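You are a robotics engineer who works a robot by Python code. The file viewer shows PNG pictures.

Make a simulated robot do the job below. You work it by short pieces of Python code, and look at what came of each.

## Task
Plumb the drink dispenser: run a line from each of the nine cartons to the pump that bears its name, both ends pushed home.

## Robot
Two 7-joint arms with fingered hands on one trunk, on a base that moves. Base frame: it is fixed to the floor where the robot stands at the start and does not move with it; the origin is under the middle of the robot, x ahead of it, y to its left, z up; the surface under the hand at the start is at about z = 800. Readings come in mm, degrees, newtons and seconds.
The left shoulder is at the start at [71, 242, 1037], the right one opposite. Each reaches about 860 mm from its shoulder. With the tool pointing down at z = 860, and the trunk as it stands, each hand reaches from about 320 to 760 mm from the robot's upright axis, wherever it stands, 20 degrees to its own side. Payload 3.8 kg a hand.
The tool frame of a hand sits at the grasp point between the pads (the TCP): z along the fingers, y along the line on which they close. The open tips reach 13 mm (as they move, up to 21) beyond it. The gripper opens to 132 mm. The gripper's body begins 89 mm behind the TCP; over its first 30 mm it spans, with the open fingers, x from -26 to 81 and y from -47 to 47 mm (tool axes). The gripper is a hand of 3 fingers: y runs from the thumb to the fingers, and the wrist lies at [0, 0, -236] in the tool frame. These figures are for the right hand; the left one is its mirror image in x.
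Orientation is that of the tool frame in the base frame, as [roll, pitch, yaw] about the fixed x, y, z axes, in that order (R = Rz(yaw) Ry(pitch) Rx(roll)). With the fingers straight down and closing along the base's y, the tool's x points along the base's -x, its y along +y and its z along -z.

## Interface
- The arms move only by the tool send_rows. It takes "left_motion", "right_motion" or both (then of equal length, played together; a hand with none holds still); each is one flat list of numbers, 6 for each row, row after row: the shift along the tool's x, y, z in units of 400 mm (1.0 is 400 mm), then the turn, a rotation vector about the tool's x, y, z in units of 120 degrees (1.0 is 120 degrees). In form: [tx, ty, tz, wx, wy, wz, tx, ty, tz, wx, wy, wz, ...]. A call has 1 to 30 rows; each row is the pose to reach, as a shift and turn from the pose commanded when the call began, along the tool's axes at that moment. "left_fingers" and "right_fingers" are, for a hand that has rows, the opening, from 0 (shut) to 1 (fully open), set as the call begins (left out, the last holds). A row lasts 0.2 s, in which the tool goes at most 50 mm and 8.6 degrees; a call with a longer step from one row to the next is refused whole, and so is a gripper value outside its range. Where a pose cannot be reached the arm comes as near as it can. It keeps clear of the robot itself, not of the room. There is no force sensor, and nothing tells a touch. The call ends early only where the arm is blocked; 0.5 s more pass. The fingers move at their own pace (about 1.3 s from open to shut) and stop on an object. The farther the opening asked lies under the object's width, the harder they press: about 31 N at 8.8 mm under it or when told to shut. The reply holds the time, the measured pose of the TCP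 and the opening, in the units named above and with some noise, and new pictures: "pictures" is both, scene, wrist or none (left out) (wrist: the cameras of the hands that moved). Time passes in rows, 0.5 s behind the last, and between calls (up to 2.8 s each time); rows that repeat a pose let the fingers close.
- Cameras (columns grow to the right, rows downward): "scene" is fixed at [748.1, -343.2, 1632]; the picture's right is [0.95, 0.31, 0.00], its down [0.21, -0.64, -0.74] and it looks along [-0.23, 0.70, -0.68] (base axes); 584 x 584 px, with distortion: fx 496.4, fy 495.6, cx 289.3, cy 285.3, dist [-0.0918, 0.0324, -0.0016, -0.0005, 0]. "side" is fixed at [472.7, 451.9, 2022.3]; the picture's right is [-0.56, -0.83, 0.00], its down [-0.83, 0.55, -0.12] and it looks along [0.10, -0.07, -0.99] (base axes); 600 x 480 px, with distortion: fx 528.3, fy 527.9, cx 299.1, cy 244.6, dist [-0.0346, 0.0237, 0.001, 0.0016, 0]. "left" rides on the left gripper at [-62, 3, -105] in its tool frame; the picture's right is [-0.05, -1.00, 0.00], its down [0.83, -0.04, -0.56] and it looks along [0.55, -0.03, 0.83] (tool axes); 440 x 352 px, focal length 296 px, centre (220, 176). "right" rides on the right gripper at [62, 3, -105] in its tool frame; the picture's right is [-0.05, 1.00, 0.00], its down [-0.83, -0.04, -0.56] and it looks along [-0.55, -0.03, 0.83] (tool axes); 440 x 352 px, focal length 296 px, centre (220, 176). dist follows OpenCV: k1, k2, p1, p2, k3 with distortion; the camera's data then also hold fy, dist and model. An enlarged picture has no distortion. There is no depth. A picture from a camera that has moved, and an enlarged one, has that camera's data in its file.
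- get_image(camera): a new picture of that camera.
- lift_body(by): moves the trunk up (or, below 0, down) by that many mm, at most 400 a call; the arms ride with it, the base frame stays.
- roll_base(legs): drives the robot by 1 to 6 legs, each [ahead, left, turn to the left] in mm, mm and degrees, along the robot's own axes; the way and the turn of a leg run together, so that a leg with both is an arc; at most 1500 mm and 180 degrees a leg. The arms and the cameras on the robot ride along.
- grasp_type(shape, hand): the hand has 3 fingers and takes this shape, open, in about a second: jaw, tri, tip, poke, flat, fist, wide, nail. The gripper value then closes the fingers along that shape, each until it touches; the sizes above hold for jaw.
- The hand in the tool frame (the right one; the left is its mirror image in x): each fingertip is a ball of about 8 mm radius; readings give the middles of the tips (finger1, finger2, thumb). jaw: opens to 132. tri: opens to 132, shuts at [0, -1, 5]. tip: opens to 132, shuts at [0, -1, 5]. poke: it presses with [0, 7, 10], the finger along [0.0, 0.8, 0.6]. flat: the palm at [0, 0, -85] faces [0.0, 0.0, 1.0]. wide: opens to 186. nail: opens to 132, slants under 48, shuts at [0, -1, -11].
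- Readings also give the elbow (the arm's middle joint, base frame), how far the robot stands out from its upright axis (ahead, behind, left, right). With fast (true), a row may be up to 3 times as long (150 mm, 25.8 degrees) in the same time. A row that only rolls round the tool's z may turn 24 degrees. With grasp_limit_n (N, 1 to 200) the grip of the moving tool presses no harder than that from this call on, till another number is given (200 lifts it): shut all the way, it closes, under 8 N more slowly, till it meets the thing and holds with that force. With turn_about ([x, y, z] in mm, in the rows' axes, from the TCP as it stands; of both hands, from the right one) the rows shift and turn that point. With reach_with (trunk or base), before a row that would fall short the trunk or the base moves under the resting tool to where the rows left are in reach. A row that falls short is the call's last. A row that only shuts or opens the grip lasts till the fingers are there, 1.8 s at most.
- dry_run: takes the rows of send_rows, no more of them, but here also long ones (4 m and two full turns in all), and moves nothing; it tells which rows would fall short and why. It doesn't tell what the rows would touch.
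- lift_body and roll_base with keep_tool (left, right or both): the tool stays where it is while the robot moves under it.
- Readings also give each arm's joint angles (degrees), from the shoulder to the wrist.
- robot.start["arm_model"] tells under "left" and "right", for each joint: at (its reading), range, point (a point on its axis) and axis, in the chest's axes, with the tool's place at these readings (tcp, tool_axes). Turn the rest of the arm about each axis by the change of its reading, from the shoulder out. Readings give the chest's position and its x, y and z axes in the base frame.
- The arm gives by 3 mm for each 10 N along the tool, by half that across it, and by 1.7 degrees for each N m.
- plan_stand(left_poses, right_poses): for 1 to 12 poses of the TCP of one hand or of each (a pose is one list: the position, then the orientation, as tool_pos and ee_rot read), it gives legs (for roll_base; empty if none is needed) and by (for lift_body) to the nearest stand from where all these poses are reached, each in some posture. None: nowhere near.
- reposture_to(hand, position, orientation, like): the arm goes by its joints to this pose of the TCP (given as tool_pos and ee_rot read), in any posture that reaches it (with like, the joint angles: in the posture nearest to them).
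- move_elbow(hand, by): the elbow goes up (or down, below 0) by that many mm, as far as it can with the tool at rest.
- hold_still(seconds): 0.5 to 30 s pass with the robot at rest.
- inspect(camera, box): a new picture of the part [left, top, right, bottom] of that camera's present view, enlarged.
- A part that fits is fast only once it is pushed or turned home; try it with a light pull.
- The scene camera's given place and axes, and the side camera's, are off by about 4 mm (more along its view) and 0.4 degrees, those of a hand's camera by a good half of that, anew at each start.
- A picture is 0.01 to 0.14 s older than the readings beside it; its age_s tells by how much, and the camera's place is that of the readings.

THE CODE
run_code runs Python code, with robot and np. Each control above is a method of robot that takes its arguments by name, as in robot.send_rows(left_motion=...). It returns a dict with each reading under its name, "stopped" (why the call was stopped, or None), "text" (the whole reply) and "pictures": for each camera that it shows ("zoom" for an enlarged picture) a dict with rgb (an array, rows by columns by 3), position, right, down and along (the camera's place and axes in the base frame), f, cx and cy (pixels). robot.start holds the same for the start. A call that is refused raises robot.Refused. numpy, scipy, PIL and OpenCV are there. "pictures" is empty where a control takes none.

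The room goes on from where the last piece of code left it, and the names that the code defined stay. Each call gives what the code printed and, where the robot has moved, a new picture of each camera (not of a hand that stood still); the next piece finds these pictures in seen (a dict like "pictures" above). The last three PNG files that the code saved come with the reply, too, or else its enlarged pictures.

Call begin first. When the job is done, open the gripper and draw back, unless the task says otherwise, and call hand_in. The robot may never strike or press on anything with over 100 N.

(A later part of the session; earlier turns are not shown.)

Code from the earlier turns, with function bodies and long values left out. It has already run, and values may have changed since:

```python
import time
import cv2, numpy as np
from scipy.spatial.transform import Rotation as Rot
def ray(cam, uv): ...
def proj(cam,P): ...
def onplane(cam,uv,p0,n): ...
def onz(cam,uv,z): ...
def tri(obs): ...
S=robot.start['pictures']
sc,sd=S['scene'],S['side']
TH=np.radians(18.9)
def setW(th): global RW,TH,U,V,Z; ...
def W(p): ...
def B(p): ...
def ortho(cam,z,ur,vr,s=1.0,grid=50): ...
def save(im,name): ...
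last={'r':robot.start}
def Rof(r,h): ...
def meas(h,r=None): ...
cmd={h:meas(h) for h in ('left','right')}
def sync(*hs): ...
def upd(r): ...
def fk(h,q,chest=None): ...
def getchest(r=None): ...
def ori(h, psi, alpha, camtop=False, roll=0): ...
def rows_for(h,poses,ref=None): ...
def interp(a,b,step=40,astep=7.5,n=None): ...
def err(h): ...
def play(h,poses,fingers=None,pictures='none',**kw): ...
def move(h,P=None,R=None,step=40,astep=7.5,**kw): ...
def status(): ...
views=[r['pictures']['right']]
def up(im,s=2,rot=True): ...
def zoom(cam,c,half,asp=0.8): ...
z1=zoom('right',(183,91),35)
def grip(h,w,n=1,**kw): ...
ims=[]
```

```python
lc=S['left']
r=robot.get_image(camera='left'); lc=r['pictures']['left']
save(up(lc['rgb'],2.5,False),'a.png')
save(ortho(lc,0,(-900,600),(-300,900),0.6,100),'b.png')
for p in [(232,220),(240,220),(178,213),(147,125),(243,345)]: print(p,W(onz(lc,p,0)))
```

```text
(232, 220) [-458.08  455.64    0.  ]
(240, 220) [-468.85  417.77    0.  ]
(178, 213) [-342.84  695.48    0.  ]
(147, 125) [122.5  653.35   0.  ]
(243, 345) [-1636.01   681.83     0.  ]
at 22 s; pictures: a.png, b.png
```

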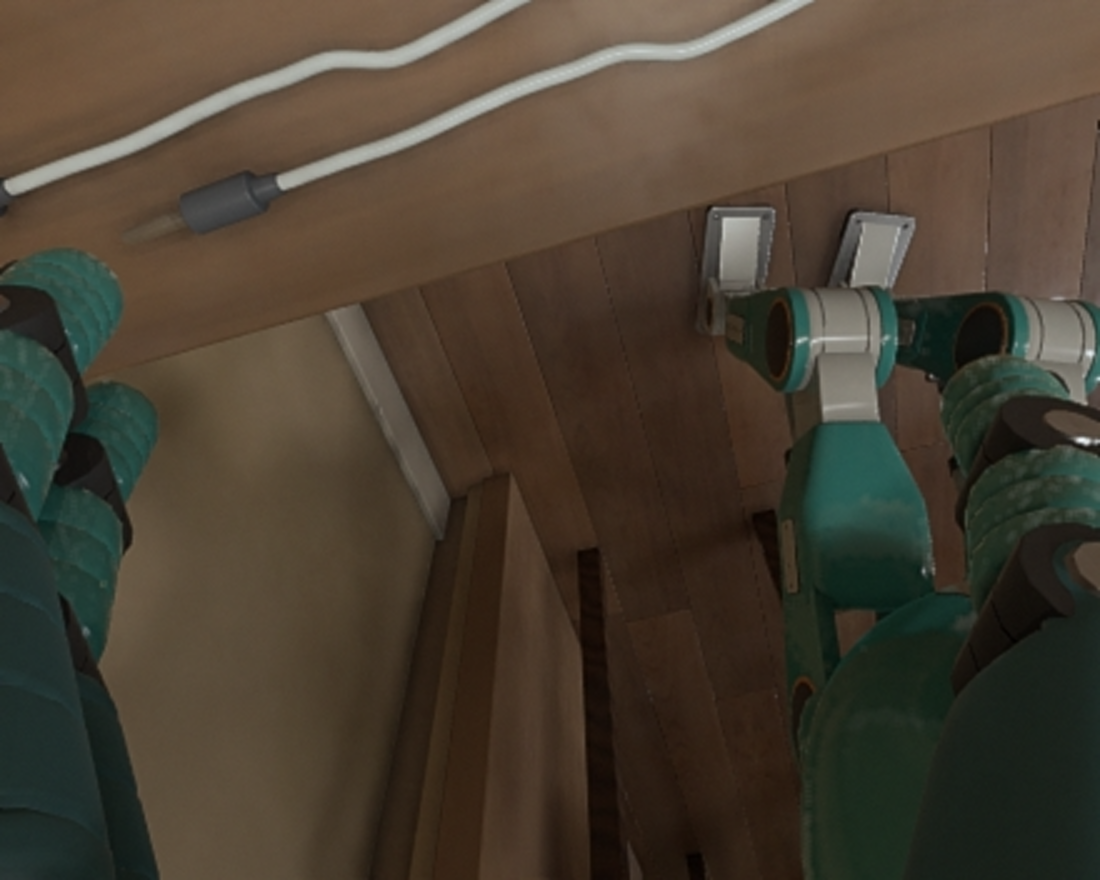

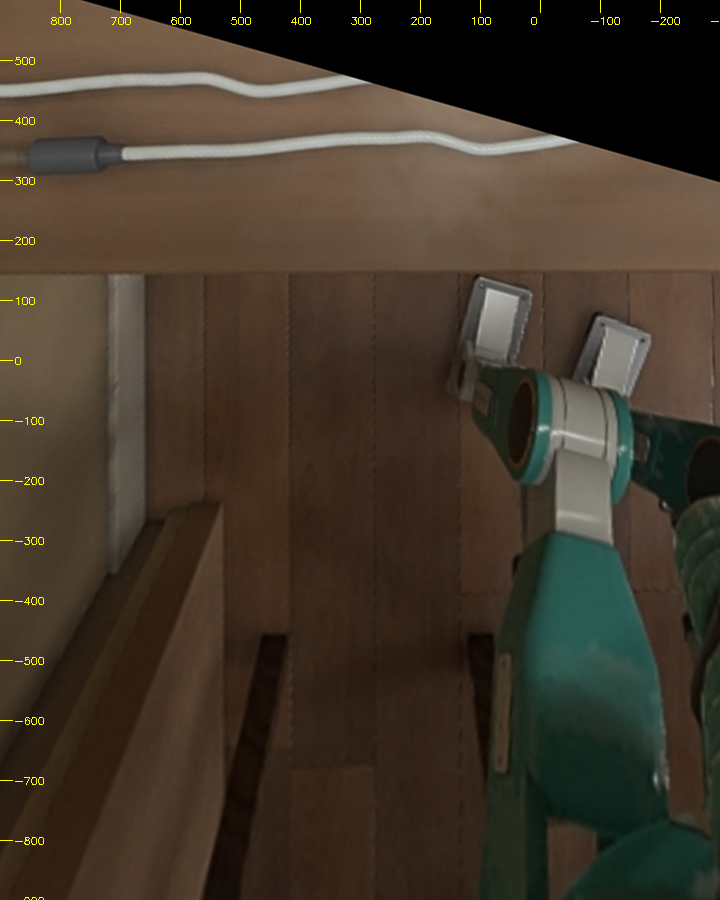

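```python
q0=np.array(last['r']['left_joint angles'])
qs=[q0,np.array([-5,80,30,125,-66,105,-45]),np.array([-20,50,15,115,-66,80,-45]),np.array([-15,25,5,80,-66,40,-45]),np.array([15,12,0,25,-66,5,-45])]
for a,b in zip(qs[:-1],qs[1:]):
    for t in (0.33,0.66,1):
        q=a+(b-a)*t
        P,R,pts=fk('left',q); print(q,'tcp',W(P),'elbow',W(pts[3]),'wrist',W(pts[5]),'base tcp',P)
```

```text
[ 12.75  91.93  37.7  122.12 -66.2  111.5  -45.13] tcp [423.71 263.78 917.08] elbow [ 293.28  494.11 1052.79] wrist [ 471.2   273.54 1148.41] base tcp [315.42 386.81 917.08]
[  4.01  86.05  33.91 123.54 -66.1  108.3  -45.07] tcp [382.61 270.89 856.19] elbow [ 268.39  505.52 1022.43] wrist [ 473.6   293.94 1073.1 ] base tcp [274.24 380.22 856.19]
[ -5.  80.  30. 125. -66. 105. -45.] tcp [327.34 276.35 805.94] elbow [232.65 516.04 998.19] wrist [456.16 317.33 999.82] base tcp [220.18 367.48 805.94]
[ -9.95  70.1   25.05 121.7  -66.    96.75 -45.  ] tcp [302.35 256.53 757.36] elbow [185.36 518.82 958.87] wrist [435.04 357.79 924.68] base tcp [202.95 340.63 757.36]
[-14.9  60.2  20.1 118.4 -66.   88.5 -45. ] tcp [276.38 237.17 712.73] elbow [131.21 512.61 927.99] wrist [392.66 389.3  851.29] base tcp [184.65 313.91 712.73]
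[-20  50  15 115 -66  80 -45] tcp [247.5  218.5  669.27] elbow [ 71.6  496.25 905.96] wrist [329.72 408.8  782.79] base tcp [163.38 286.89 669.27]
[-18.35  41.75  11.7  103.45 -66.    66.8  -45.  ] tcp [290.26 228.74 596.67] elbow [ 45.44 470.86 873.99] wrist [295.56 433.67 714.31] base tcp [200.51 310.43 596.67]
[-16.7  33.5   8.4  91.9 -66.   53.6 -45. ] tcp [303.25 252.87 512.18] elbow [ 22.55 439.34 844.77] wrist [245.42 439.38 645.34] base tcp [204.99 337.47 512.18]
[-15  25   5  80 -66  40 -45] tcp [275.79 276.74 419.39] elbow [  2.69 401.2  818.54] wrist [181.47 422.53 579.74] base tcp [171.28 351.16 419.39]
[ -5.1   20.71   3.35  61.85 -66.    28.45 -45.  ] tcp [280.36 304.41 326.45] elbow [ 37.4  366.68 777.4 ] wrist [177.55 401.99 515.57] base tcp [166.64 378.81 326.45]
[  4.8   16.42   1.7   43.7  -66.    16.9  -45.  ] tcp [259.01 315.1  251.12] elbow [ 76.77 326.66 745.99] wrist [171.69 365.05 464.99] base tcp [142.98 382.01 251.12]
[ 15  12   0  25 -66   5 -45] tcp [219.4  313.42 201.74] elbow [119.85 280.67 725.15] wrist [164.5  316.43 431.6 ] base tcp [106.05 367.59 201.74]
at 22 s; pictures: none, as the robot has not moved
```

```python
for by in (60,60):
    r=upd(robot.lift_body(by=by)); sync(); print(r['stopped'], r['chest axes']); status()
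```

```text
None [[0.9252, -0.0001, -0.3796], [0.0, 1.0, -0.0001], [0.3796, 0.0001, 0.9252]]
t 23.7 base [-2.3, 1.0, 0.2] chest [30.7, 0.0, 1113.2] trunk [-410.0, 72.0] out [596.0, 280.0, 622.0, 306.0]
left W [ 448.24  257.7  1047.6 ] rot [-179.9, 0.0, -180.0] w 132.0 q [30.1, 98.0, 24.3, 119.1, -67.5, 112.8, -46.7] elbowW [ 298.94  479.52 1157.2 ] err (array([0., 0., 0.]), np.float64(0.0))
right W [ 580.55  -19.61 1048.9 ] rot [-179.8, 52.0, -160.9] w 131.4 q [111.4, 19.0, -60.0, 94.8, 38.9, -91.2, -17.3] elbowW [ 314.26 -301.87 1125.3 ] err (array([0., 0., 0.]), np.float64(0.0))
None [[0.9843, -0.0001, -0.1768], [0.0001, 1.0, 0.0], [0.1768, 0.0, 0.9843]]
t 25.0 base [-2.3, 1.0, 0.2] chest [-6.1, 0.3, 1175.2] trunk [-470.0, 12.0] out [597.0, 280.0, 615.0, 310.0]
left W [ 450.85  255.75 1105.8 ] rot [-179.9, -0.1, 180.0] w 132.0 q [50.6, 94.5, -11.6, 114.7, -71.3, 110.8, -48.9] elbowW [ 288.01  480.31 1228.7 ] err (array([0., 0., 0.]), np.float64(0.0))
right W [ 580.8   -20.12 1107.4 ] rot [-179.7, 52.0, -160.9] w 131.4 q [95.2, 12.4, -54.0, 87.0, 33.5, -88.2, -26.2] elbowW [ 276.68 -280.12 1160.4 ] err (array([0., 0., 0.]), np.float64(0.0))
at 25 s; pictures: scene, right, left, side
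```

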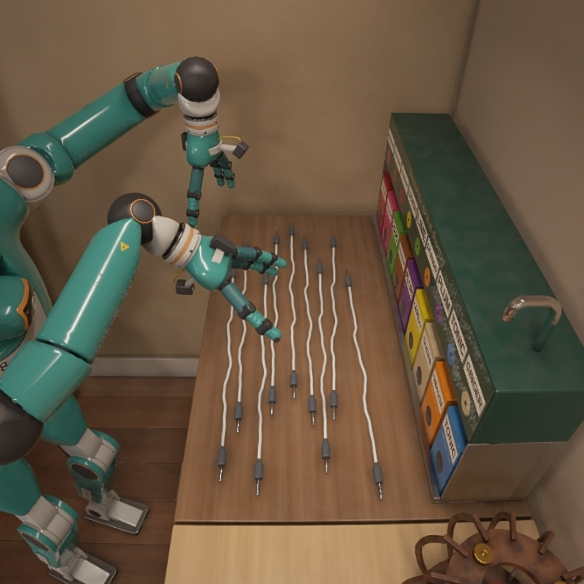

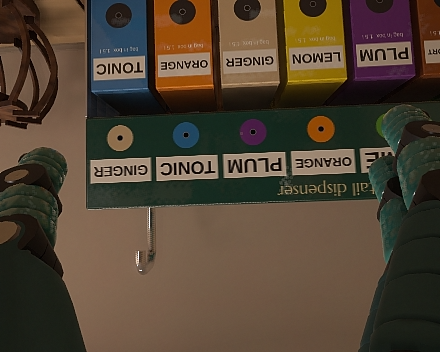

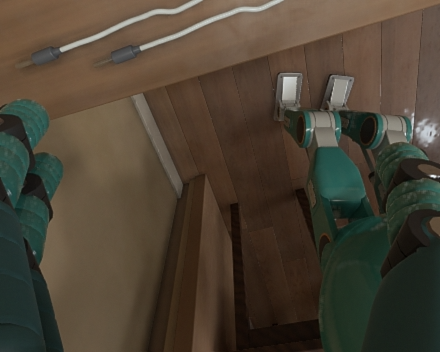

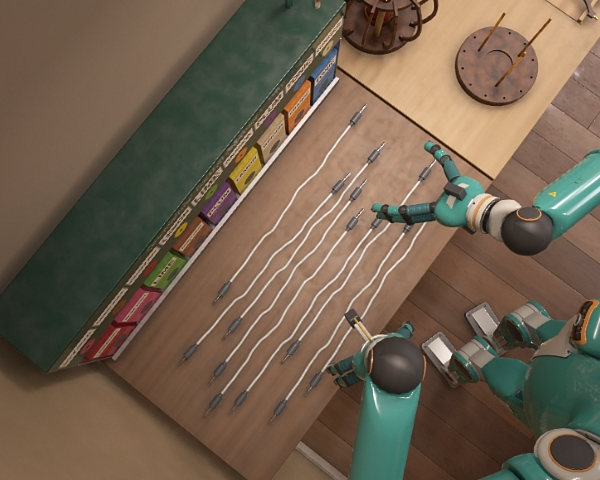

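```python
q0=np.array(last['r']['left_joint angles'])
qs=[q0,np.array([20,80,-5,120,-70,100,-48]),np.array([-10,55,0,115,-70,80,-48]),np.array([-20,28,0,85,-70,40,-48]),np.array([-5,15,0,45,-70,15,-48]),np.array([0,10,0,20,-70,5,-48])]
for a,b in zip(qs[:-1],qs[1:]):
    for t in (0.33,0.66,1):
        q=a+(b-a)*t
        P,R,pts=fk('left',q); print(q,'tcp',W(P),'elbow',W(pts[3]),'wrist',W(pts[5]),'base tcp',P)
```

```text
[ 40.5   89.72  -9.42 116.45 -70.87 107.24 -48.6 ] tcp [ 432.08  240.7  1047.09] elbow [ 292.44  482.66 1192.66] wrist [ 464.57  254.5  1280.8 ] base tcp [ 330.82  367.68 1047.09]
[ 30.4   84.93  -7.24 118.2  -70.44 103.67 -48.31] tcp [403.13 228.24 993.56] elbow [ 284.8   487.75 1155.25] wrist [ 466.36  258.85 1219.24] base tcp [307.46 346.51 993.56]
[ 20.  80.  -5. 120. -70. 100. -48.] tcp [365.27 217.6  946.53] elbow [ 265.81  494.84 1117.99] wrist [ 457.01  268.42 1158.35] base tcp [275.09 324.19 946.53]
[ 10.1   71.75  -3.35 118.35 -70.    93.4  -48.  ] tcp [339.23 191.37 899.76] elbow [ 235.2   496.98 1066.96] wrist [ 448.4   288.06 1085.77] base tcp [258.95 290.94 899.76]
[  0.2  63.5  -1.7 116.7 -70.   86.8 -48. ] tcp [312.85 170.79 860.44] elbow [ 189.13  496.85 1024.01] wrist [ 423.27  310.95 1015.45] base tcp [240.65 262.92 860.44]
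[-10  55   0 115 -70  80 -48] tcp [287.53 157.85 825.  ] elbow [128.85 492.41 992.05] wrist [380.32 336.27 949.17] base tcp [220.9  242.47 825.  ]
[-13.3   46.09   0.   105.1  -70.    66.8  -48.  ] tcp [335.92 153.59 770.41] elbow [ 91.54 470.83 960.04] wrist [357.93 363.88 876.05] base tcp [268.06 254.12 770.41]
[-16.6   37.18   0.    95.2  -70.    53.6  -48.  ] tcp [364.37 176.92 696.95] elbow [ 52.48 443.48 934.89] wrist [313.44 382.37 802.13] base tcp [287.42 285.41 696.95]
[-20  28   0  85 -70  40 -48] tcp [354.32 219.2  605.58] elbow [ 12.24 409.69 916.56] wrist [246.1  387.48 731.43] base tcp [264.21 322.16 605.58]
[-15.05  23.71   0.    71.8  -70.    31.75 -48.  ] tcp [367.24 252.01 533.98] elbow [ 28.73 383.02 895.49] wrist [238.53 383.54 682.32] base tcp [265.81 357.38 533.98]
[-10.1   19.42   0.    58.6  -70.    23.5  -48.  ] tcp [356.59 276.15 465.33] elbow [ 46.69 354.37 877.98] wrist [224.5  369.05 637.93] base tcp [247.91 376.77 465.33]
[ -5  15   0  45 -70  15 -48] tcp [323.17 289.23 402.76] elbow [ 66.13 323.04 864.02] wrist [204.2  343.95 599.53] base tcp [212.06 378.32 402.76]
[ -3.35  13.35   0.    36.75 -70.    11.7  -48.  ] tcp [278.28 305.24 370.69] elbow [ 72.09 311.44 860.15] wrist [178.6  340.18 582.15] base tcp [164.4  378.93 370.69]
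[ -1.7  11.7   0.   28.5 -70.    8.4 -48. ] tcp [228.12 318.77 346.  ] elbow [ 78.06 299.69 856.81] wrist [151.2  334.77 568.93] base tcp [112.57 375.48 346.  ]
[  0  10   0  20 -70   5 -48] tcp [172.39 330.42 329.11] elbow [ 84.2  287.43 853.93] wrist [121.66 327.79 559.95] base tcp [ 56.07 368.45 329.11]
at 25 s; pictures: none, as the robot has not moved
```

```python
def eul(R): return [float(x) for x in Rot.from_matrix(R).as_euler('xyz',degrees=True)]
def goq(h,q):
    P,R,_=fk(h,q)
    r=upd(robot.reposture_to(hand=h,position=[float(x) for x in P],orientation=eul(R),like=[float(x) for x in q])); sync()
    print(r['stopped'],r[h+'_joint angles'],W(r[h+'_tool_pos']),W(r[h+'_elbow']),r['stands out'])
    return r
grip('left',10)
for q in ([20,80,-5,120,-70,100,-48],[-15,55,0,115,-70,80,-48],[-30,28,0,80,-70,40,-48],[-10,14,0,35,-70,15,-48],[2,9,0,18,-70,5,-48]):
    try: r=goq('left',q)
    except robot.Refused as e: print('refused',e); break
    if r['stopped']: break
status()
```

```text
None [20.7, 80.8, -6.4, 120.1, -69.7, 99.0, -48.0] [364.63 215.4  945.4 ] [ 264.28  494.35 1121.2 ] [597.0, 280.0, 627.0, 310.0]
None [-14.9, 55.4, -0.7, 115.0, -69.8, 79.3, -48.1] [258.31 171.9  808.8 ] [ 105.49  497.98 1000.2 ] [596.0, 280.0, 583.0, 309.0]
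None [-30.0, 28.1, -0.1, 80.1, -69.4, 39.8, -48.5] [239.27 293.2  549.6 ] [-39.15 420.98 945.1 ] [596.0, 280.0, 514.0, 309.0]
None [-10.3, 13.7, 0.9, 35.4, -70.5, 15.4, -48.6] [175.94 345.01 360.2 ] [ 34.63 327.12 869.1 ] [596.0, 280.0, 441.0, 310.0]
None [0.8, 12.1, -16.8, 21.8, -62.9, 1.5, -38.4] [176.37 311.68 327.5 ] [ 87.97 291.21 853.3 ] [596.0, 280.0, 406.0, 309.0]
t 36.2 base [-2.3, 1.0, 0.2] chest [-6.6, 0.2, 1173.5] trunk [-470.0, 12.0] out [596.0, 280.0, 406.0, 309.0]
left W [176.37 311.68 327.5 ] rot [-171.1, -8.0, -31.6] w 10.5 q [0.8, 12.1, -16.8, 21.8, -62.9, 1.5, -38.4] elbowW [ 87.97 291.21 853.3 ] err (array([0., 0., 0.]), np.float64(0.0))
right W [ 579.54  -19.16 1111.1 ] rot [-179.7, 52.2, -160.9] w 131.4 q [95.7, 12.6, -53.8, 87.3, 33.5, -88.5, -26.1] elbowW [ 280.08 -278.54 1161.2 ] err (array([0., 0., 0.]), np.float64(0.0))
at 36 s; pictures: scene, right, left, side
```

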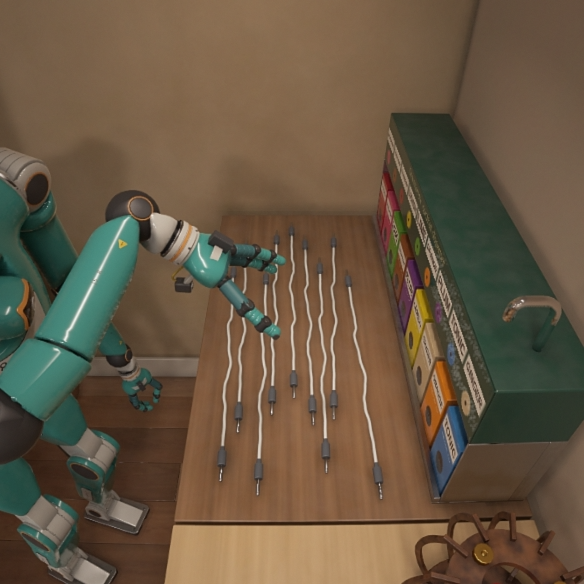

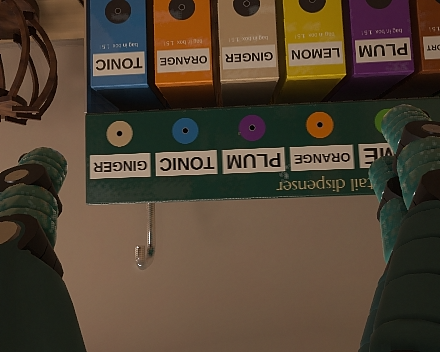

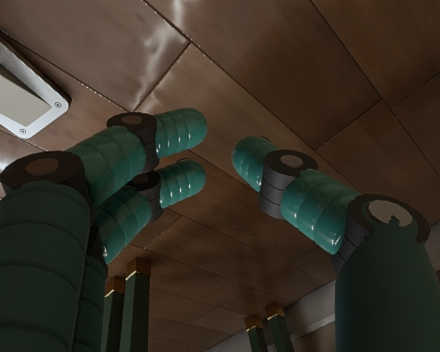

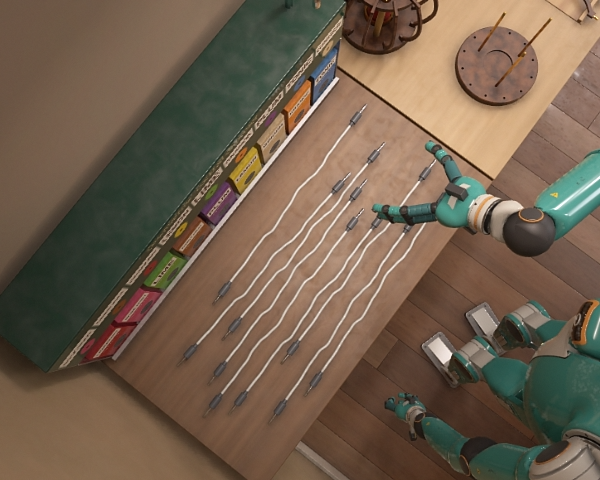

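```python
lc=seen['left']
for p in [(138,262),(116,280),(253,318),(274,305)]: print(p,W(onz(lc,p,0)))
save(ortho(lc,0,(0,1300),(-500,900),0.6,100),'b.png')
rc=S['right']
save(ortho(rc,0,(0,1300),(-700,700),0.6,100),'a.png')
```

```text
(138, 262) [ 455.39 -204.95    0.  ]
(116, 280) [ 453.63 -302.07    0.  ]
(253, 318) [ 997.48 -304.87    0.  ]
(274, 305) [ 989.25 -198.88    0.  ]
at 36 s; pictures: b.png, a.png
```

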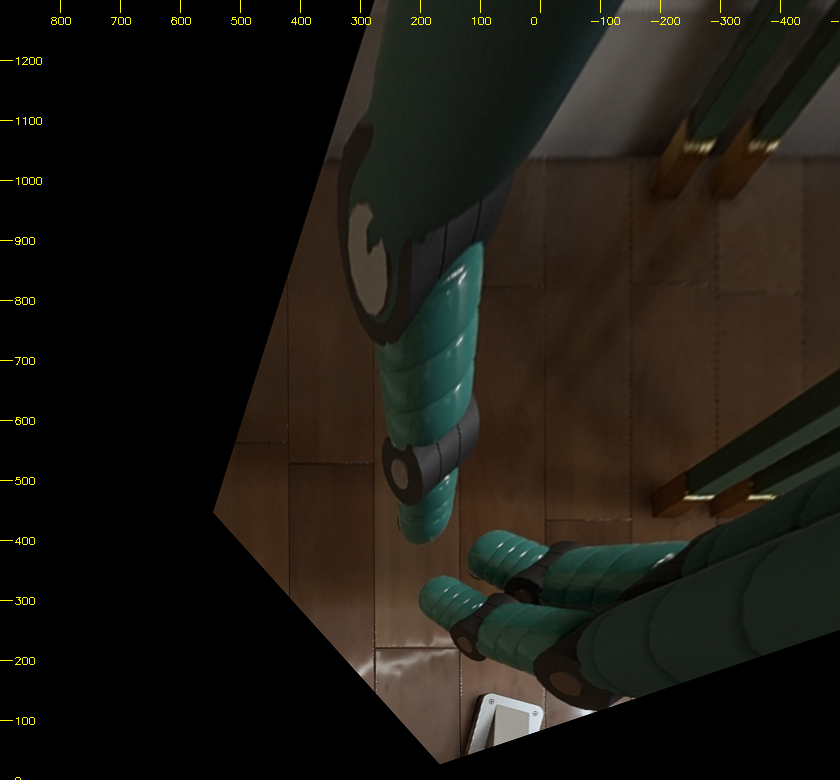

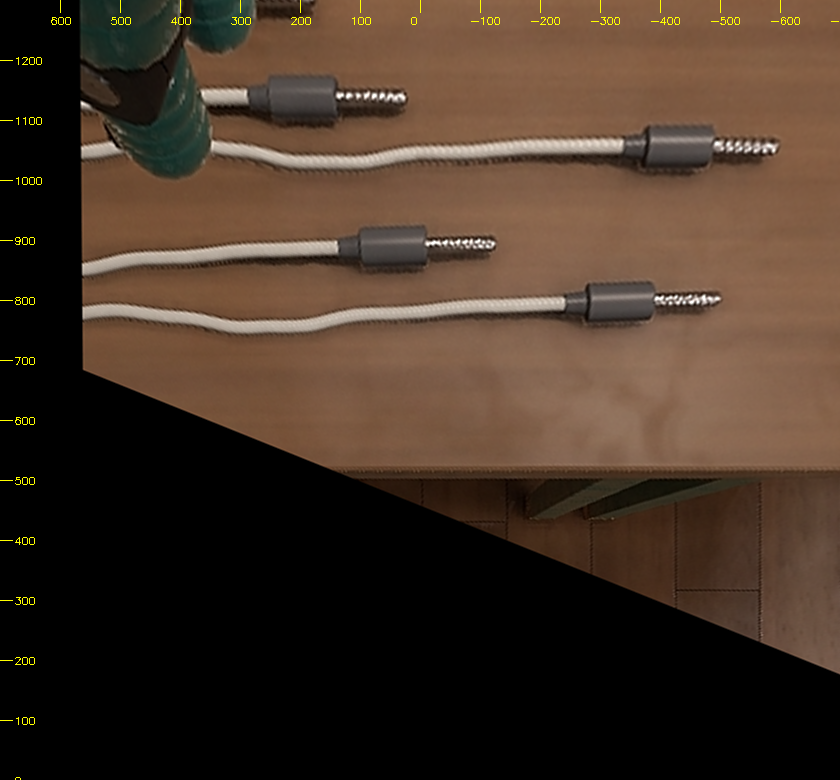

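```python
def basepose():
    x,y,h=last['r']['robot x, y, heading']; w=W([x,y,0]); return np.array([w[0],w[1],h-np.degrees(TH)])
def roll_to(u,v,hd,**kw):
    u0,v0,h0=basepose()
    d=Rot.from_euler('z',-h0,degrees=True).apply([u-u0,v-v0,0])
    dh=hd-h0
    # a leg with a turn is an arc: undo the arc's bending
    t=np.radians(dh)
    if abs(t)>1e-4:
        A=np.array([[np.sin(t),-(1-np.cos(t))],[1-np.cos(t),np.sin(t)]])/t
        d[:2]=np.linalg.solve(A,d[:2])
    r=upd(robot.roll_base(legs=[[float(d[0]),float(d[1]),float(dh)]],**kw)); sync()
    print('roll',r['stopped'],basepose(),r['stands out'])
    return r
Rz=Rot.from_euler('z',-18.9,degrees=True).as_matrix()
r=move('right',[400,-150,1050],Rz@ori('right',0,52)); status()
r=roll_to(150,100,0); status()
```

```text
t 38.6 base [-2.3, 1.0, 0.2] chest [-7.2, -0.9, 1175.7] trunk [-470.0, 12.0] out [450.0, 280.0, 406.0, 450.0]
left W [176.52 311.52 327.9 ] rot [-171.2, -8.0, -31.6] w 10.5 q [0.6, 11.3, -12.6, 21.5, -76.8, 2.4, -28.7] elbowW [ 84.6  288.77 853.9 ] err (array([ 0.16, -0.16,  0.4 ]), np.float64(0.0999999999999941))
right W [ 375.04 -224.7  1060.3 ] rot [179.8, 51.7, -176.5] w 131.4 q [76.6, 45.3, -51.3, 143.8, 37.5, -114.0, -2.6] elbowW [ 179.91 -463.04 1119.3 ] err (array([45.19, 46.78, 10.3 ]), np.float64(3.67163767148203))
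roll None [149.29  96.13   0.  ] [450.0, 280.0, 405.0, 450.0]
t 40.7 base [110.1, 139.3, 18.9] chest [102.6, 139.6, 1174.5] trunk [-470.0, 11.0] out [450.0, 280.0, 405.0, 450.0]
left W [216.54 450.02 327.3 ] rot [-171.0, -8.0, -12.8] w 10.5 q [0.4, 11.1, -12.4, 21.8, -76.8, 2.2, -28.9] elbowW [138.29 397.43 849.5 ] err (array([0., 0., 0.]), np.float64(0.0))
right W [ 579.29    7.88 1063.1 ] rot [179.9, 51.8, -157.5] w 131.4 q [76.7, 45.3, -51.4, 143.8, 37.5, -114.1, -2.6] elbowW [ 469.19 -281.56 1122.4 ] err (array([0., 0., 0.]), np.float64(0.0))
at 41 s; pictures: scene, right, left, side
```

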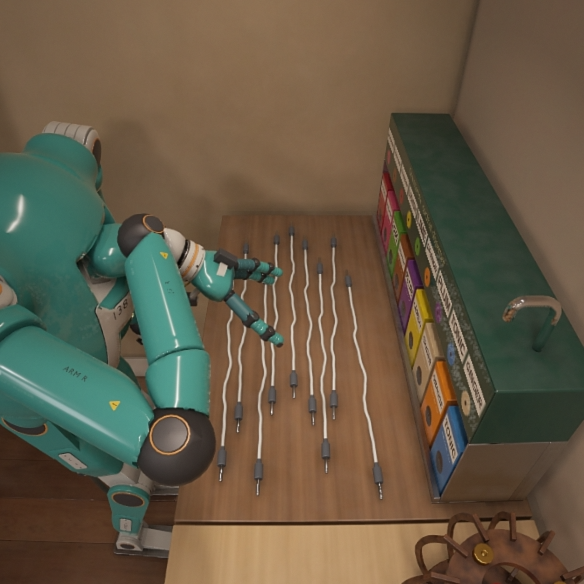

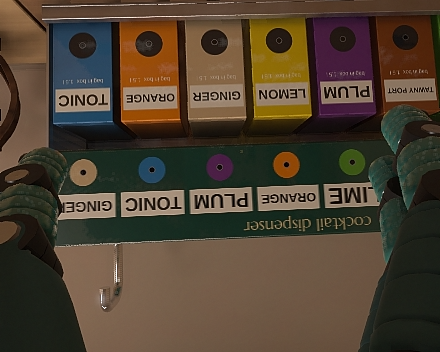

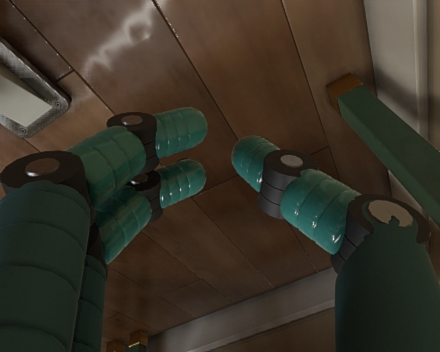

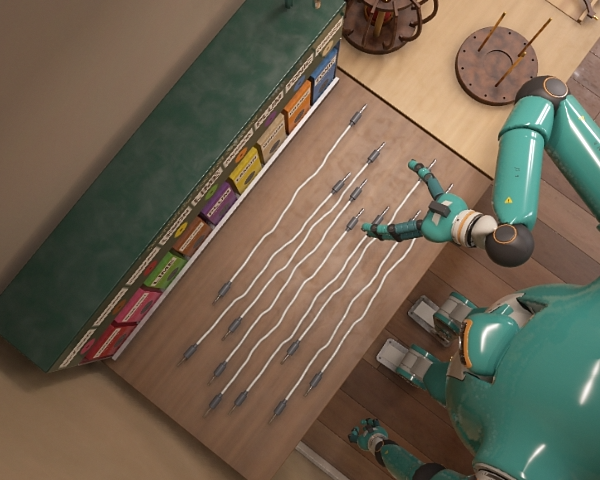

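```python
def play(h,poses,fingers=None,pictures='none',tol=6,**kw):
    r=None
    for i in range(0,len(poses),30):
        ch=poses[i:i+30]; a={h+'_motion':rows_for(h,ch)}
        if fingers is not None: a[h+'_fingers']=float(fingers)
        r=upd(robot.send_rows(pictures=pictures if i+30>=len(poses) else 'none',**a,**kw))
        cmd[h]=ch[-1]; e,ea=err(h); r['bad']=False
        extra=[l for l in r['text'].split('\n') if not l.startswith(('t:','left_','right_','trunk travel','robot x','stands out','chest '))]
        if r['stopped'] or extra or np.linalg.norm(e)>tol or ea>4:
            print('!! stopped:',r['stopped'],'err',e,round(ea,2),extra); r['bad']=True
            if r['stopped'] or extra: sync(h)
            break
    return r
v1=seen['right']
for a,b in [((119,93),(82,46)),((183,91),(150,43)),((317,83),(279,40)),((120,222),(82,173)),((186,219),(152,170)),((324,214),(286,164))]:
    P,e=tri([(views[0],a),(v1,b)]); print(W(P),e)
r=move('right',B([620,200,1000]),ori('right',10,50),pictures='wrist'); views.append(r['pictures']['right']); status()
r=move('right',B([640,380,1000]),ori('right',20,50),pictures='wrist'); views.append(r['pictures']['right']); status()
save(up(views[-2]['rgb']),'a.png');save(up(views[-1]['rgb']),'b.png')
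print(r['text'])
```

```text
[ 874.78 -171.38  850.11] [1.8094172623714293, 1.809417262371442]
[858.15 -73.24 857.57] [0.45909994725782083, 0.4590999472577713]
[862.18 110.81 854.59] [1.2222966813008094, 1.2222966813008767]
[ 861.29 -166.88 1035.24] [1.393428441236455, 1.3934284412364564]
[ 867.64  -76.06 1034.42] [0.07401300307020389, 0.07401300307016034]
[ 858.46  108.52 1034.  ] [0.4524845194598917, 0.4524845194600721]
!! stopped: None err [-0.32 -0.36 -2.3 ] 0.36 ["right joints allow a turn about the tool's z of: [200.0, -260.0]"]
t 42.4 base [110.3, 139.5, 18.9] chest [103.9, 139.5, 1175.0] trunk [-470.0, 11.0] out [499.0, 280.0, 405.0, 311.0]
left W [216.83 449.92 327.5 ] rot [-171.0, -8.0, -12.8] w 10.5 q [0.6, 10.3, -8.2, 21.1, -76.8, 3.1, -33.1] elbowW [137.2 395.8 850.9] err (array([ 0.28, -0.1 ,  0.2 ]), np.float64(0.0))
right W [619.68 199.64 997.7 ] rot [179.7, 50.3, -151.4] w 131.4 q [92.2, 20.8, -74.0, 111.1, 33.1, -97.0, 4.8] elbowW [ 505.1  -124.21 1147.4 ] err (array([0., 0., 0.]), np.float64(0.0))
!! stopped: None err [-1.9   0.95  0.3 ] 0.41 ["right joints allow a turn about the tool's z of: [160.0, -180.0]"]
t 44.0 base [110.3, 139.5, 18.9] chest [104.4, 139.6, 1174.7] trunk [-470.0, 11.0] out [532.0, 280.0, 405.0, 321.0]
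left W [216.8  449.83 327.5 ] rot [-171.0, -8.0, -12.8] w 10.5 q [0.5, 10.9, -11.1, 21.7, -77.0, 2.4, -30.1] elbowW [135.52 395.21 851.8 ] err (array([ 0.25, -0.19,  0.2 ]), np.float64(0.0))
right W [ 638.1   380.95 1000.3 ] rot [179.8, 49.7, -141.0] w 131.4 q [101.0, -4.3, -72.6, 71.6, 35.2, -78.5, -9.3] elbowW [ 466.84   24.29 1155.8 ] err (array([0., 0., 0.]), np.float64(0.0))
t: 44.0
left_tool_pos: [59.4, 495.8, 327.5]
left_ee_rot: [-171.0, -8.0, -12.8]
left_width: 10.5
left_shape: jaw
left_fingertips: [[-10.7, 13.2, 4.7], [11.3, 12.4, 5.2], [0.2, -13.6, 3.9]]
left_joint angles: [0.5, 10.9, -11.1, 21.7, -77.0, 2.4, -30.1]
left_elbow: [0.2, 417.8, 851.8]
right_tool_pos: [480.3, 567.1, 1000.3]
right_ee_rot: [179.8, 49.7, -141.0]
right_width: 131.4
right_shape: jaw
right_fingertips: [[12.0, 74.3, 5.6], [-12.5, 73.6, 6.2], [-0.3, -75.7, 3.6]]
right_joint angles: [101.0, -4.3, -72.6, 71.6, 35.2, -78.5, -9.3]
right_elbow: [433.8, 174.2, 1155.8]
right joints allow a turn about the tool's z of: [160.0, -180.0]
trunk travel left (down, up): [-470.0, 11.0]
robot x, y, heading: [110.3, 139.5, 18.9]
stands out: [532.0, 280.0, 405.0, 321.0]
chest position: [104.4, 139.6, 1174.7]
chest axes: [[0.9304, 0.3207, -0.1773], [-0.3258, 0.9454, 0.0003], [0.1677, 0.0575, 0.9842]]
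at 44 s; pictures: scene, right, side, a.png, b.png
```

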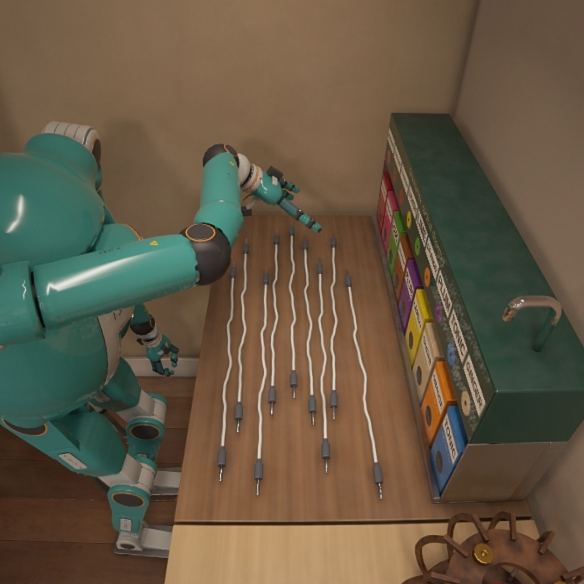

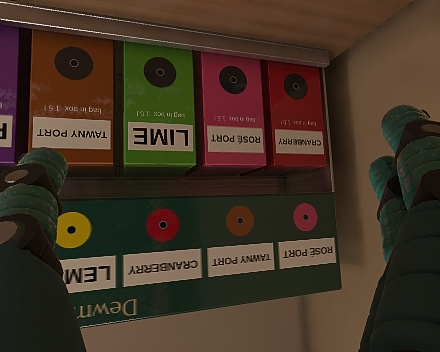

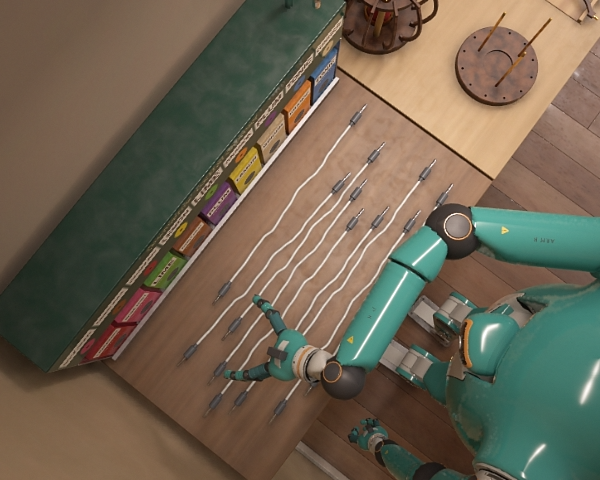

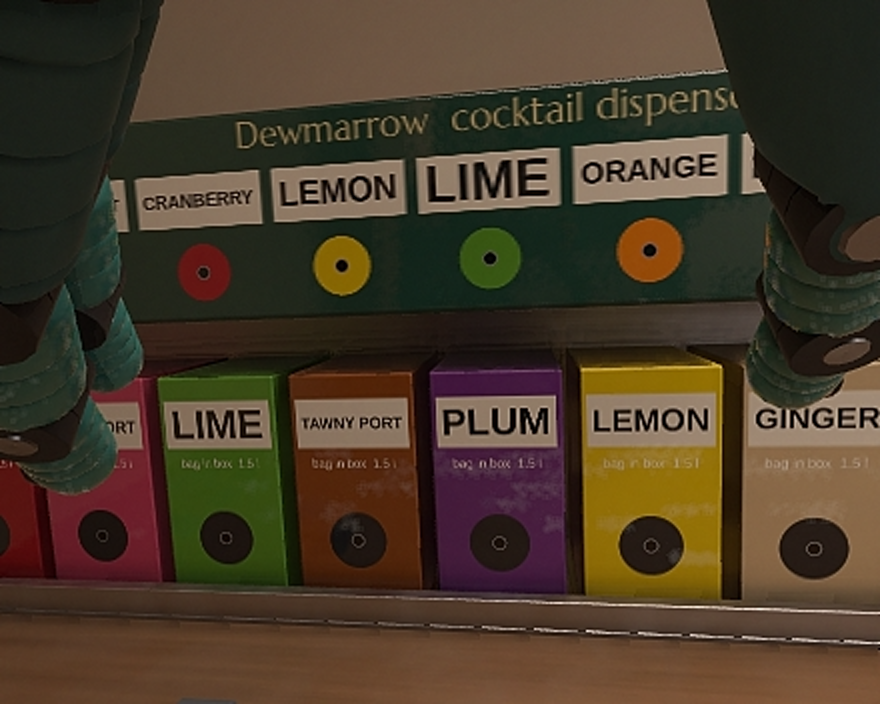

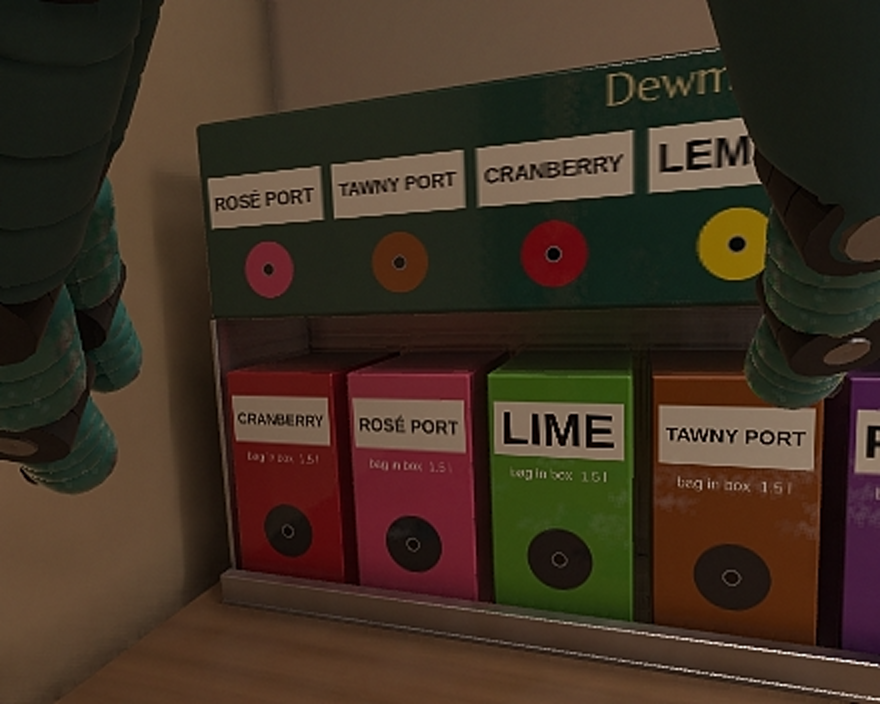

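```python
def play(h,poses,fingers=None,pictures='none',tol=6,**kw):
    r=None
    for i in range(0,len(poses),30):
        ch=poses[i:i+30]; a={h+'_motion':rows_for(h,ch)}
        if fingers is not None: a[h+'_fingers']=float(fingers)
        r=upd(robot.send_rows(pictures=pictures if i+30>=len(poses) else 'none',**a,**kw))
        cmd[h]=ch[-1]; e,ea=err(h); r['bad']=False
        extra=[l for l in r['text'].split('\n') if l.strip() and not l.startswith(('t:','left_','right_','trunk travel','robot x','stands out','chest ','right joints allow','left joints allow'))]
        if r['stopped'] or extra or np.linalg.norm(e)>tol or ea>4:
            print('!! stopped:',r['stopped'],'err',e,round(ea,2),extra); r['bad']=True
            if r['stopped'] or extra: sync(h)
            break
    return r
SOCK={}
for i in range(9):
    SOCK['c%d'%(i+1)]=B([863,-165+90.5*i,855]); SOCK['p%d'%(i+1)]=B([863,-165+90.5*i,1035])
def warp(cam,P0,ex,ey,half,res):
    hx,hy=(half,half) if np.isscalar(half) else half
    xs=np.arange(-hx,hx+res/2,res); ys=np.arange(-hy,hy+res/2,res); xx,yy=np.meshgrid(xs,ys)
    P=P0+xx[...,None]*ex+yy[...,None]*ey
    px=proj(cam,P.reshape(-1,3)).reshape(len(ys),len(xs),2).astype(np.float32)
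    return cv2.remap(cam['rgb'],px[...,0],px[...,1],cv2.INTER_LINEAR),xs,ys
def ringfind(cam,P0,search=9,res=0.1):
    im,xs,ys=warp(cam,P0,-V,-Z,search+6,res)
    g=im.astype(np.float32).min(2)
    t=np.arange(-5.5,5.5+res/2,res); rr=np.hypot(*np.meshgrid(t,t))
    T=np.exp(-((rr-3.9)/0.3)**2).astype(np.float32)
    m=((rr>2.6)&(rr<5.2)).astype(np.float32); T=(T-(T*m).sum()/m.sum())*m
    s=cv2.filter2D(g,-1,T,borderType=cv2.BORDER_REFLECT)/np.abs(T).sum()
    k=len(t)//2; s[:k]=s[-k:]=-1e3; s[:,:k]=s[:,-k:]=-1e3
    iy,ix=np.unravel_index(s.argmax(),s.shape)
    P=P0-V*xs[ix]-Z*ys[iy]
    vis=im.copy(); cv2.circle(vis,(ix,iy),52,(0,255,0),1)
    return P,float(s.max()),vis
def tile(ims,n=6,size=200):
    ims=[cv2.resize(i,(size,int(size*i.shape[0]/i.shape[1])),interpolation=cv2.INTER_AREA if i.shape[1]>size else cv2.INTER_CUBIC) for i in ims]
    h=max(i.shape[0] for i in ims); ims=[np.pad(i,((0,h-i.shape[0]),(0,0),(0,0))) for i in ims]
    ims+= [np.zeros_like(ims[0])]*(-len(ims)%n)
    return np.vstack([np.hstack(ims[i:i+n]) for i in range(0,len(ims),n)])
def normc(cam,P):
    d=P-cam['position']; return np.array([d@cam['right'],d@cam['down']])/(d@cam['along'])
def camR(cam): 
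    M=np.stack([cam['right'],cam['down'],cam['along']],1); u,_,vt=np.linalg.svd(M); return u@vt
OBS=[]; vid=[0]
def survey(camname,keys=None,search=9):
    base=robot.get_image(camera=camname)['pictures'][camname]; H,Wd=base['rgb'].shape[:2]
    out=[];ims=[];poses=[]
    for k in keys or SOCK:
        if (SOCK[k]-base['position'])@base['along']<30: continue
        p=proj(base,SOCK[k])
        if not(15<p[0]<Wd-15 and 15<p[1]<H-15): continue
        if camname=='right' and p[1]>90 and not 95<p[0]<355: continue
        z=zoom(camname,p,max(Wd/12,18*base['f']/np.linalg.norm(SOCK[k]-base['position'])*1.3))
        P,s,vis=ringfind(z,SOCK[k],search); cv2.putText(vis,'%s %.0f'%(k,s),(5,30),0,1,(255,255,255),2); ims.append(vis)
        out.append(dict(cam=camname,key=k,n=normc(z,P),score=s,view=vid[0],P=P)); poses.append((z['position'],camR(z)))
    if poses:
        pos=np.mean([p[0] for p in poses],0); Rm=Rot.from_matrix([p[1] for p in poses]).mean().as_matrix()
        print('pose noise',np.std([p[0] for p in poses],0))
        for o in out: o['pos']=pos;o['R']=Rm
    vid[0]+=1
    return out,ims
t0=time.time()
o,ims=survey('right'); print(time.time()-t0); OBS+=o
for x in o: print(x['key'],W(x['P']),x['score'])
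o2,ims2=survey('scene',search=18)
for x in o2: print(x['key'],W(x['P']),x['score'])
save(tile(ims),'a.png');save(tile(ims2),'b.png')
```

```text
pose noise [0. 0. 0.]
3.242414951324463
c6 [863.  294.6 856.5] 27.200550079345703
c7 [863.  387.3 856.3] 22.19188690185547
p7 [ 863.   387.4 1035.7] 30.54256248474121
c8 [863.  474.7 861.5] 2.801246404647827
p8 [ 863.   474.7 1041.1] 2.7659595012664795
c9 [863.  567.7 861.2] 3.2944750785827637
p9 [ 863.   567.9 1041.3] 2.3147060871124268
pose noise [0. 0. 0.]
c1 [ 863.  -149.6  836.5] 1.4170348644256592
p1 [ 863.  -171.7 1049.5] 4.556398868560791
c2 [863.  -56.6 838.3] 1.5995205640792847
p2 [ 863.   -92.  1048.7] 7.049563884735107
c3 [863.   34.5 858.1] 1.8389711380004883
p3 [ 863.    30.3 1016.5] 7.846865653991699
c4 [863.  123.6 836.5] 5.062777996063232
p4 [ 863.  122. 1018.] 8.869650840759277
c5 [863.  215.5 837.9] 5.71383810043335
p5 [ 863.   213.7 1019.3] 7.461745262145996
c6 [863.  306.  840.4] 3.669738531112671
p6 [ 863.   305.  1020.8] 3.9256772994995117
c7 [863.  396.5 842.6] 2.714782953262329
p7 [ 863.   395.4 1022.5] 4.410228252410889
c8 [863.  487.  844.5] 2.7669622898101807
p8 [ 863.   485.9 1023.9] 3.983034610748291
c9 [863.  577.5 846.1] 2.8681883811950684
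p9 [ 863.   574.8 1025.9] 1.712323546409607
at 44 s; pictures: a.png, b.png
```

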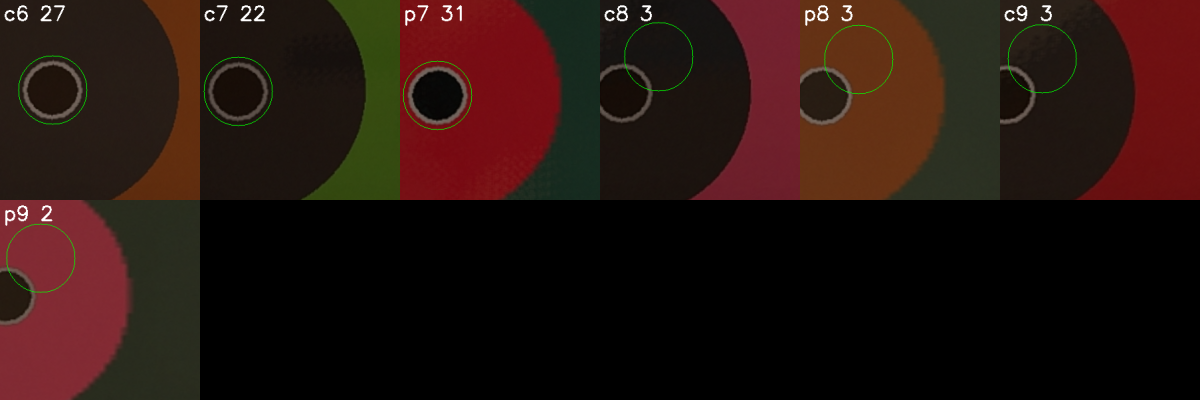

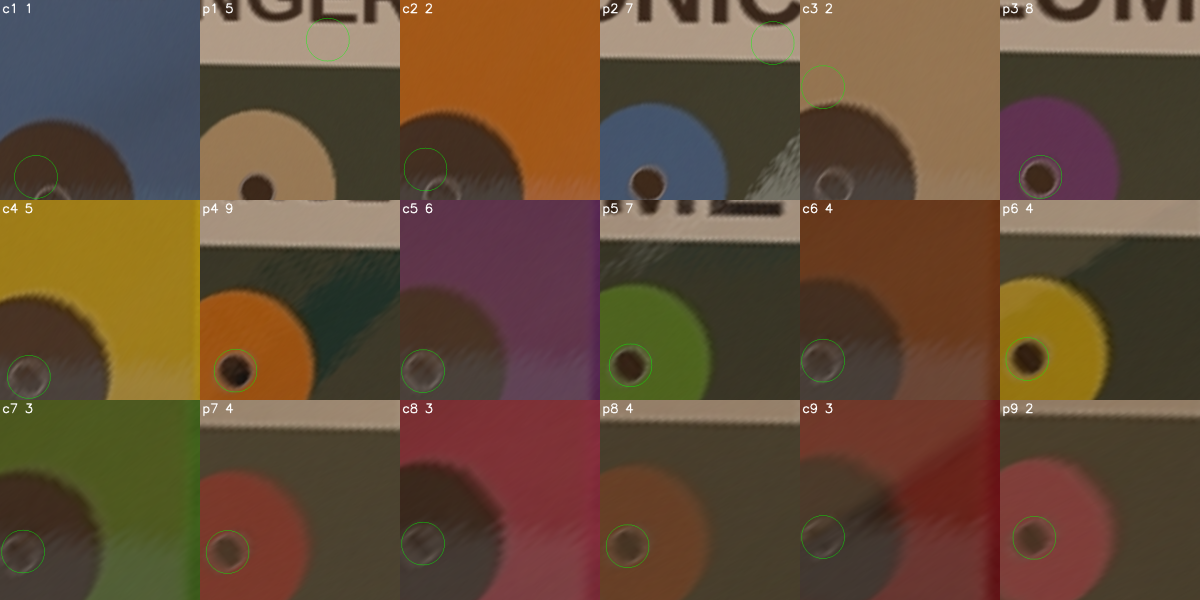

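```python
for i in range(9):
    SOCK['c%d'%(i+1)]=B([863,-167+92.2*i,856]); SOCK['p%d'%(i+1)]=B([863,-167+92.2*i,1035.5])
OBS=[]; allims=[]
def sv(Pw,psi,al,roll=0):
    r=move('right',B(Pw),ori('right',psi,al,roll=roll))
    upd(robot.hold_still(seconds=0.5))
    o,ims=survey('right',search=12)
    OBS.extend([x for x in o if x['score']>9]); allims.extend(ims)
    print(Pw,[(x['key'],*np.round(W(x['P'])[1:],1).tolist(),round(x['score'])) for x in o])
sv([640,380,1000],20,50)
sv([690,330,1040],30,35,20)
sv([680,250,960],0,45,-20)
sv([660,150,1000],25,40,30)
sv([660,100,1020],-15,40,0)
sv([680,-50,980],0,45,-25)
sv([660,-130,1040],15,35,20)
status()
save(tile(allims,10,120),'a.png')
```

```text
pose noise [0. 0. 0.]
[640, 380, 1000] [('c6', 292.8, 854.4, 28), ('c7', 385.9, 854.3, 22), ('p7', 385.9, 1034.4, 31), ('c8', 479.1, 854.1, 24), ('p8', 479.0, 1034.3, 23), ('c9', 572.3, 854.0, 24), ('p9', 572.1, 1034.3, 15)]
pose noise [0. 0. 0.]
[690, 330, 1040] [('c7', 386.2, 854.3, 21), ('p7', 385.8, 1034.8, 18), ('c8', 479.6, 854.2, 21), ('p8', 479.0, 1034.8, 22), ('c9', 573.0, 854.2, 20), ('p9', 572.4, 1034.9, 14)]
pose noise [0. 0. 0.]
[680, 250, 960] [('c3', 16.0, 854.3, 29), ('c4', 108.3, 854.3, 26), ('c5', 200.7, 854.2, 29), ('p5', 200.8, 1033.3, 26), ('c6', 293.4, 854.2, 27), ('p6', 293.2, 1033.4, 29), ('p7', 385.8, 1033.4, 24)]
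pose noise [0. 0. 0.]
[660, 150, 1000] [('p4', 109.4, 1034.5, 27), ('c5', 202.8, 855.0, 28), ('p5', 202.3, 1034.8, 25), ('c6', 296.0, 855.0, 27), ('p6', 295.4, 1035.0, 23), ('c7', 389.3, 855.0, 24), ('p7', 388.9, 1035.3, 22), ('c8', 482.9, 855.1, 20), ('c9', 576.8, 855.1, 18)]
pose noise [0. 0. 0.]
[660, 100, 1020] [('c2', -75.2, 855.6, 28), ('p2', -75.4, 1033.5, 22), ('c3', 16.7, 855.7, 30), ('p3', 16.4, 1033.7, 29), ('c4', 108.7, 855.7, 29), ('p4', 108.4, 1033.8, 27), ('c5', 200.9, 855.6, 32)]
pose noise [0. 0. 0.]
[680, -50, 980] [('c1', -168.4, 854.3, 21), ('p1', -168.2, 1034.6, 9), ('c2', -75.1, 854.3, 24), ('p2', -75.1, 1034.7, 19), ('c3', 18.1, 854.3, 21), ('p3', 18.0, 1034.7, 27)]
pose noise [0. 0. 0.]
[660, -130, 1040] [('c1', -164.9, 855.6, 26), ('p1', -165.1, 1034.9, 15), ('c2', -72.1, 855.4, 28), ('p2', -72.3, 1034.9, 24), ('c3', 20.9, 855.2, 27), ('p3', 20.8, 1034.9, 27), ('c4', 114.1, 855.0, 26), ('p4', 114.1, 1035.0, 23), ('c5', 207.8, 854.7, 23), ('c6', 301.6, 854.5, 21), ('c7', 395.5, 854.3, 20)]
t 58.1 base [110.2, 139.5, 18.9] chest [104.0, 139.9, 1174.9] trunk [-470.0, 11.0] out [543.0, 280.0, 405.0, 598.0]
left W [216.64 449.99 327.4 ] rot [-171.0, -8.0, -12.8] w 10.5 q [0.6, 10.5, -9.3, 21.3, -77.0, 2.8, -31.9] elbowW [135.74 394.61 854.6 ] err (array([ 0.09, -0.03,  0.1 ]), np.float64(0.0))
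right W [ 658.77 -131.05 1043.6 ] rot [156.2, 32.6, -159.6] w 131.4 q [86.8, 90.2, -72.9, 117.7, 94.5, -44.2, -48.7] elbowW [ 321.26 -424.98 1254.1 ] err (array([-1.23, -1.05,  3.6 ]), np.float64(0.17683647805440378))
at 58 s; pictures: scene, right, side, a.png
```

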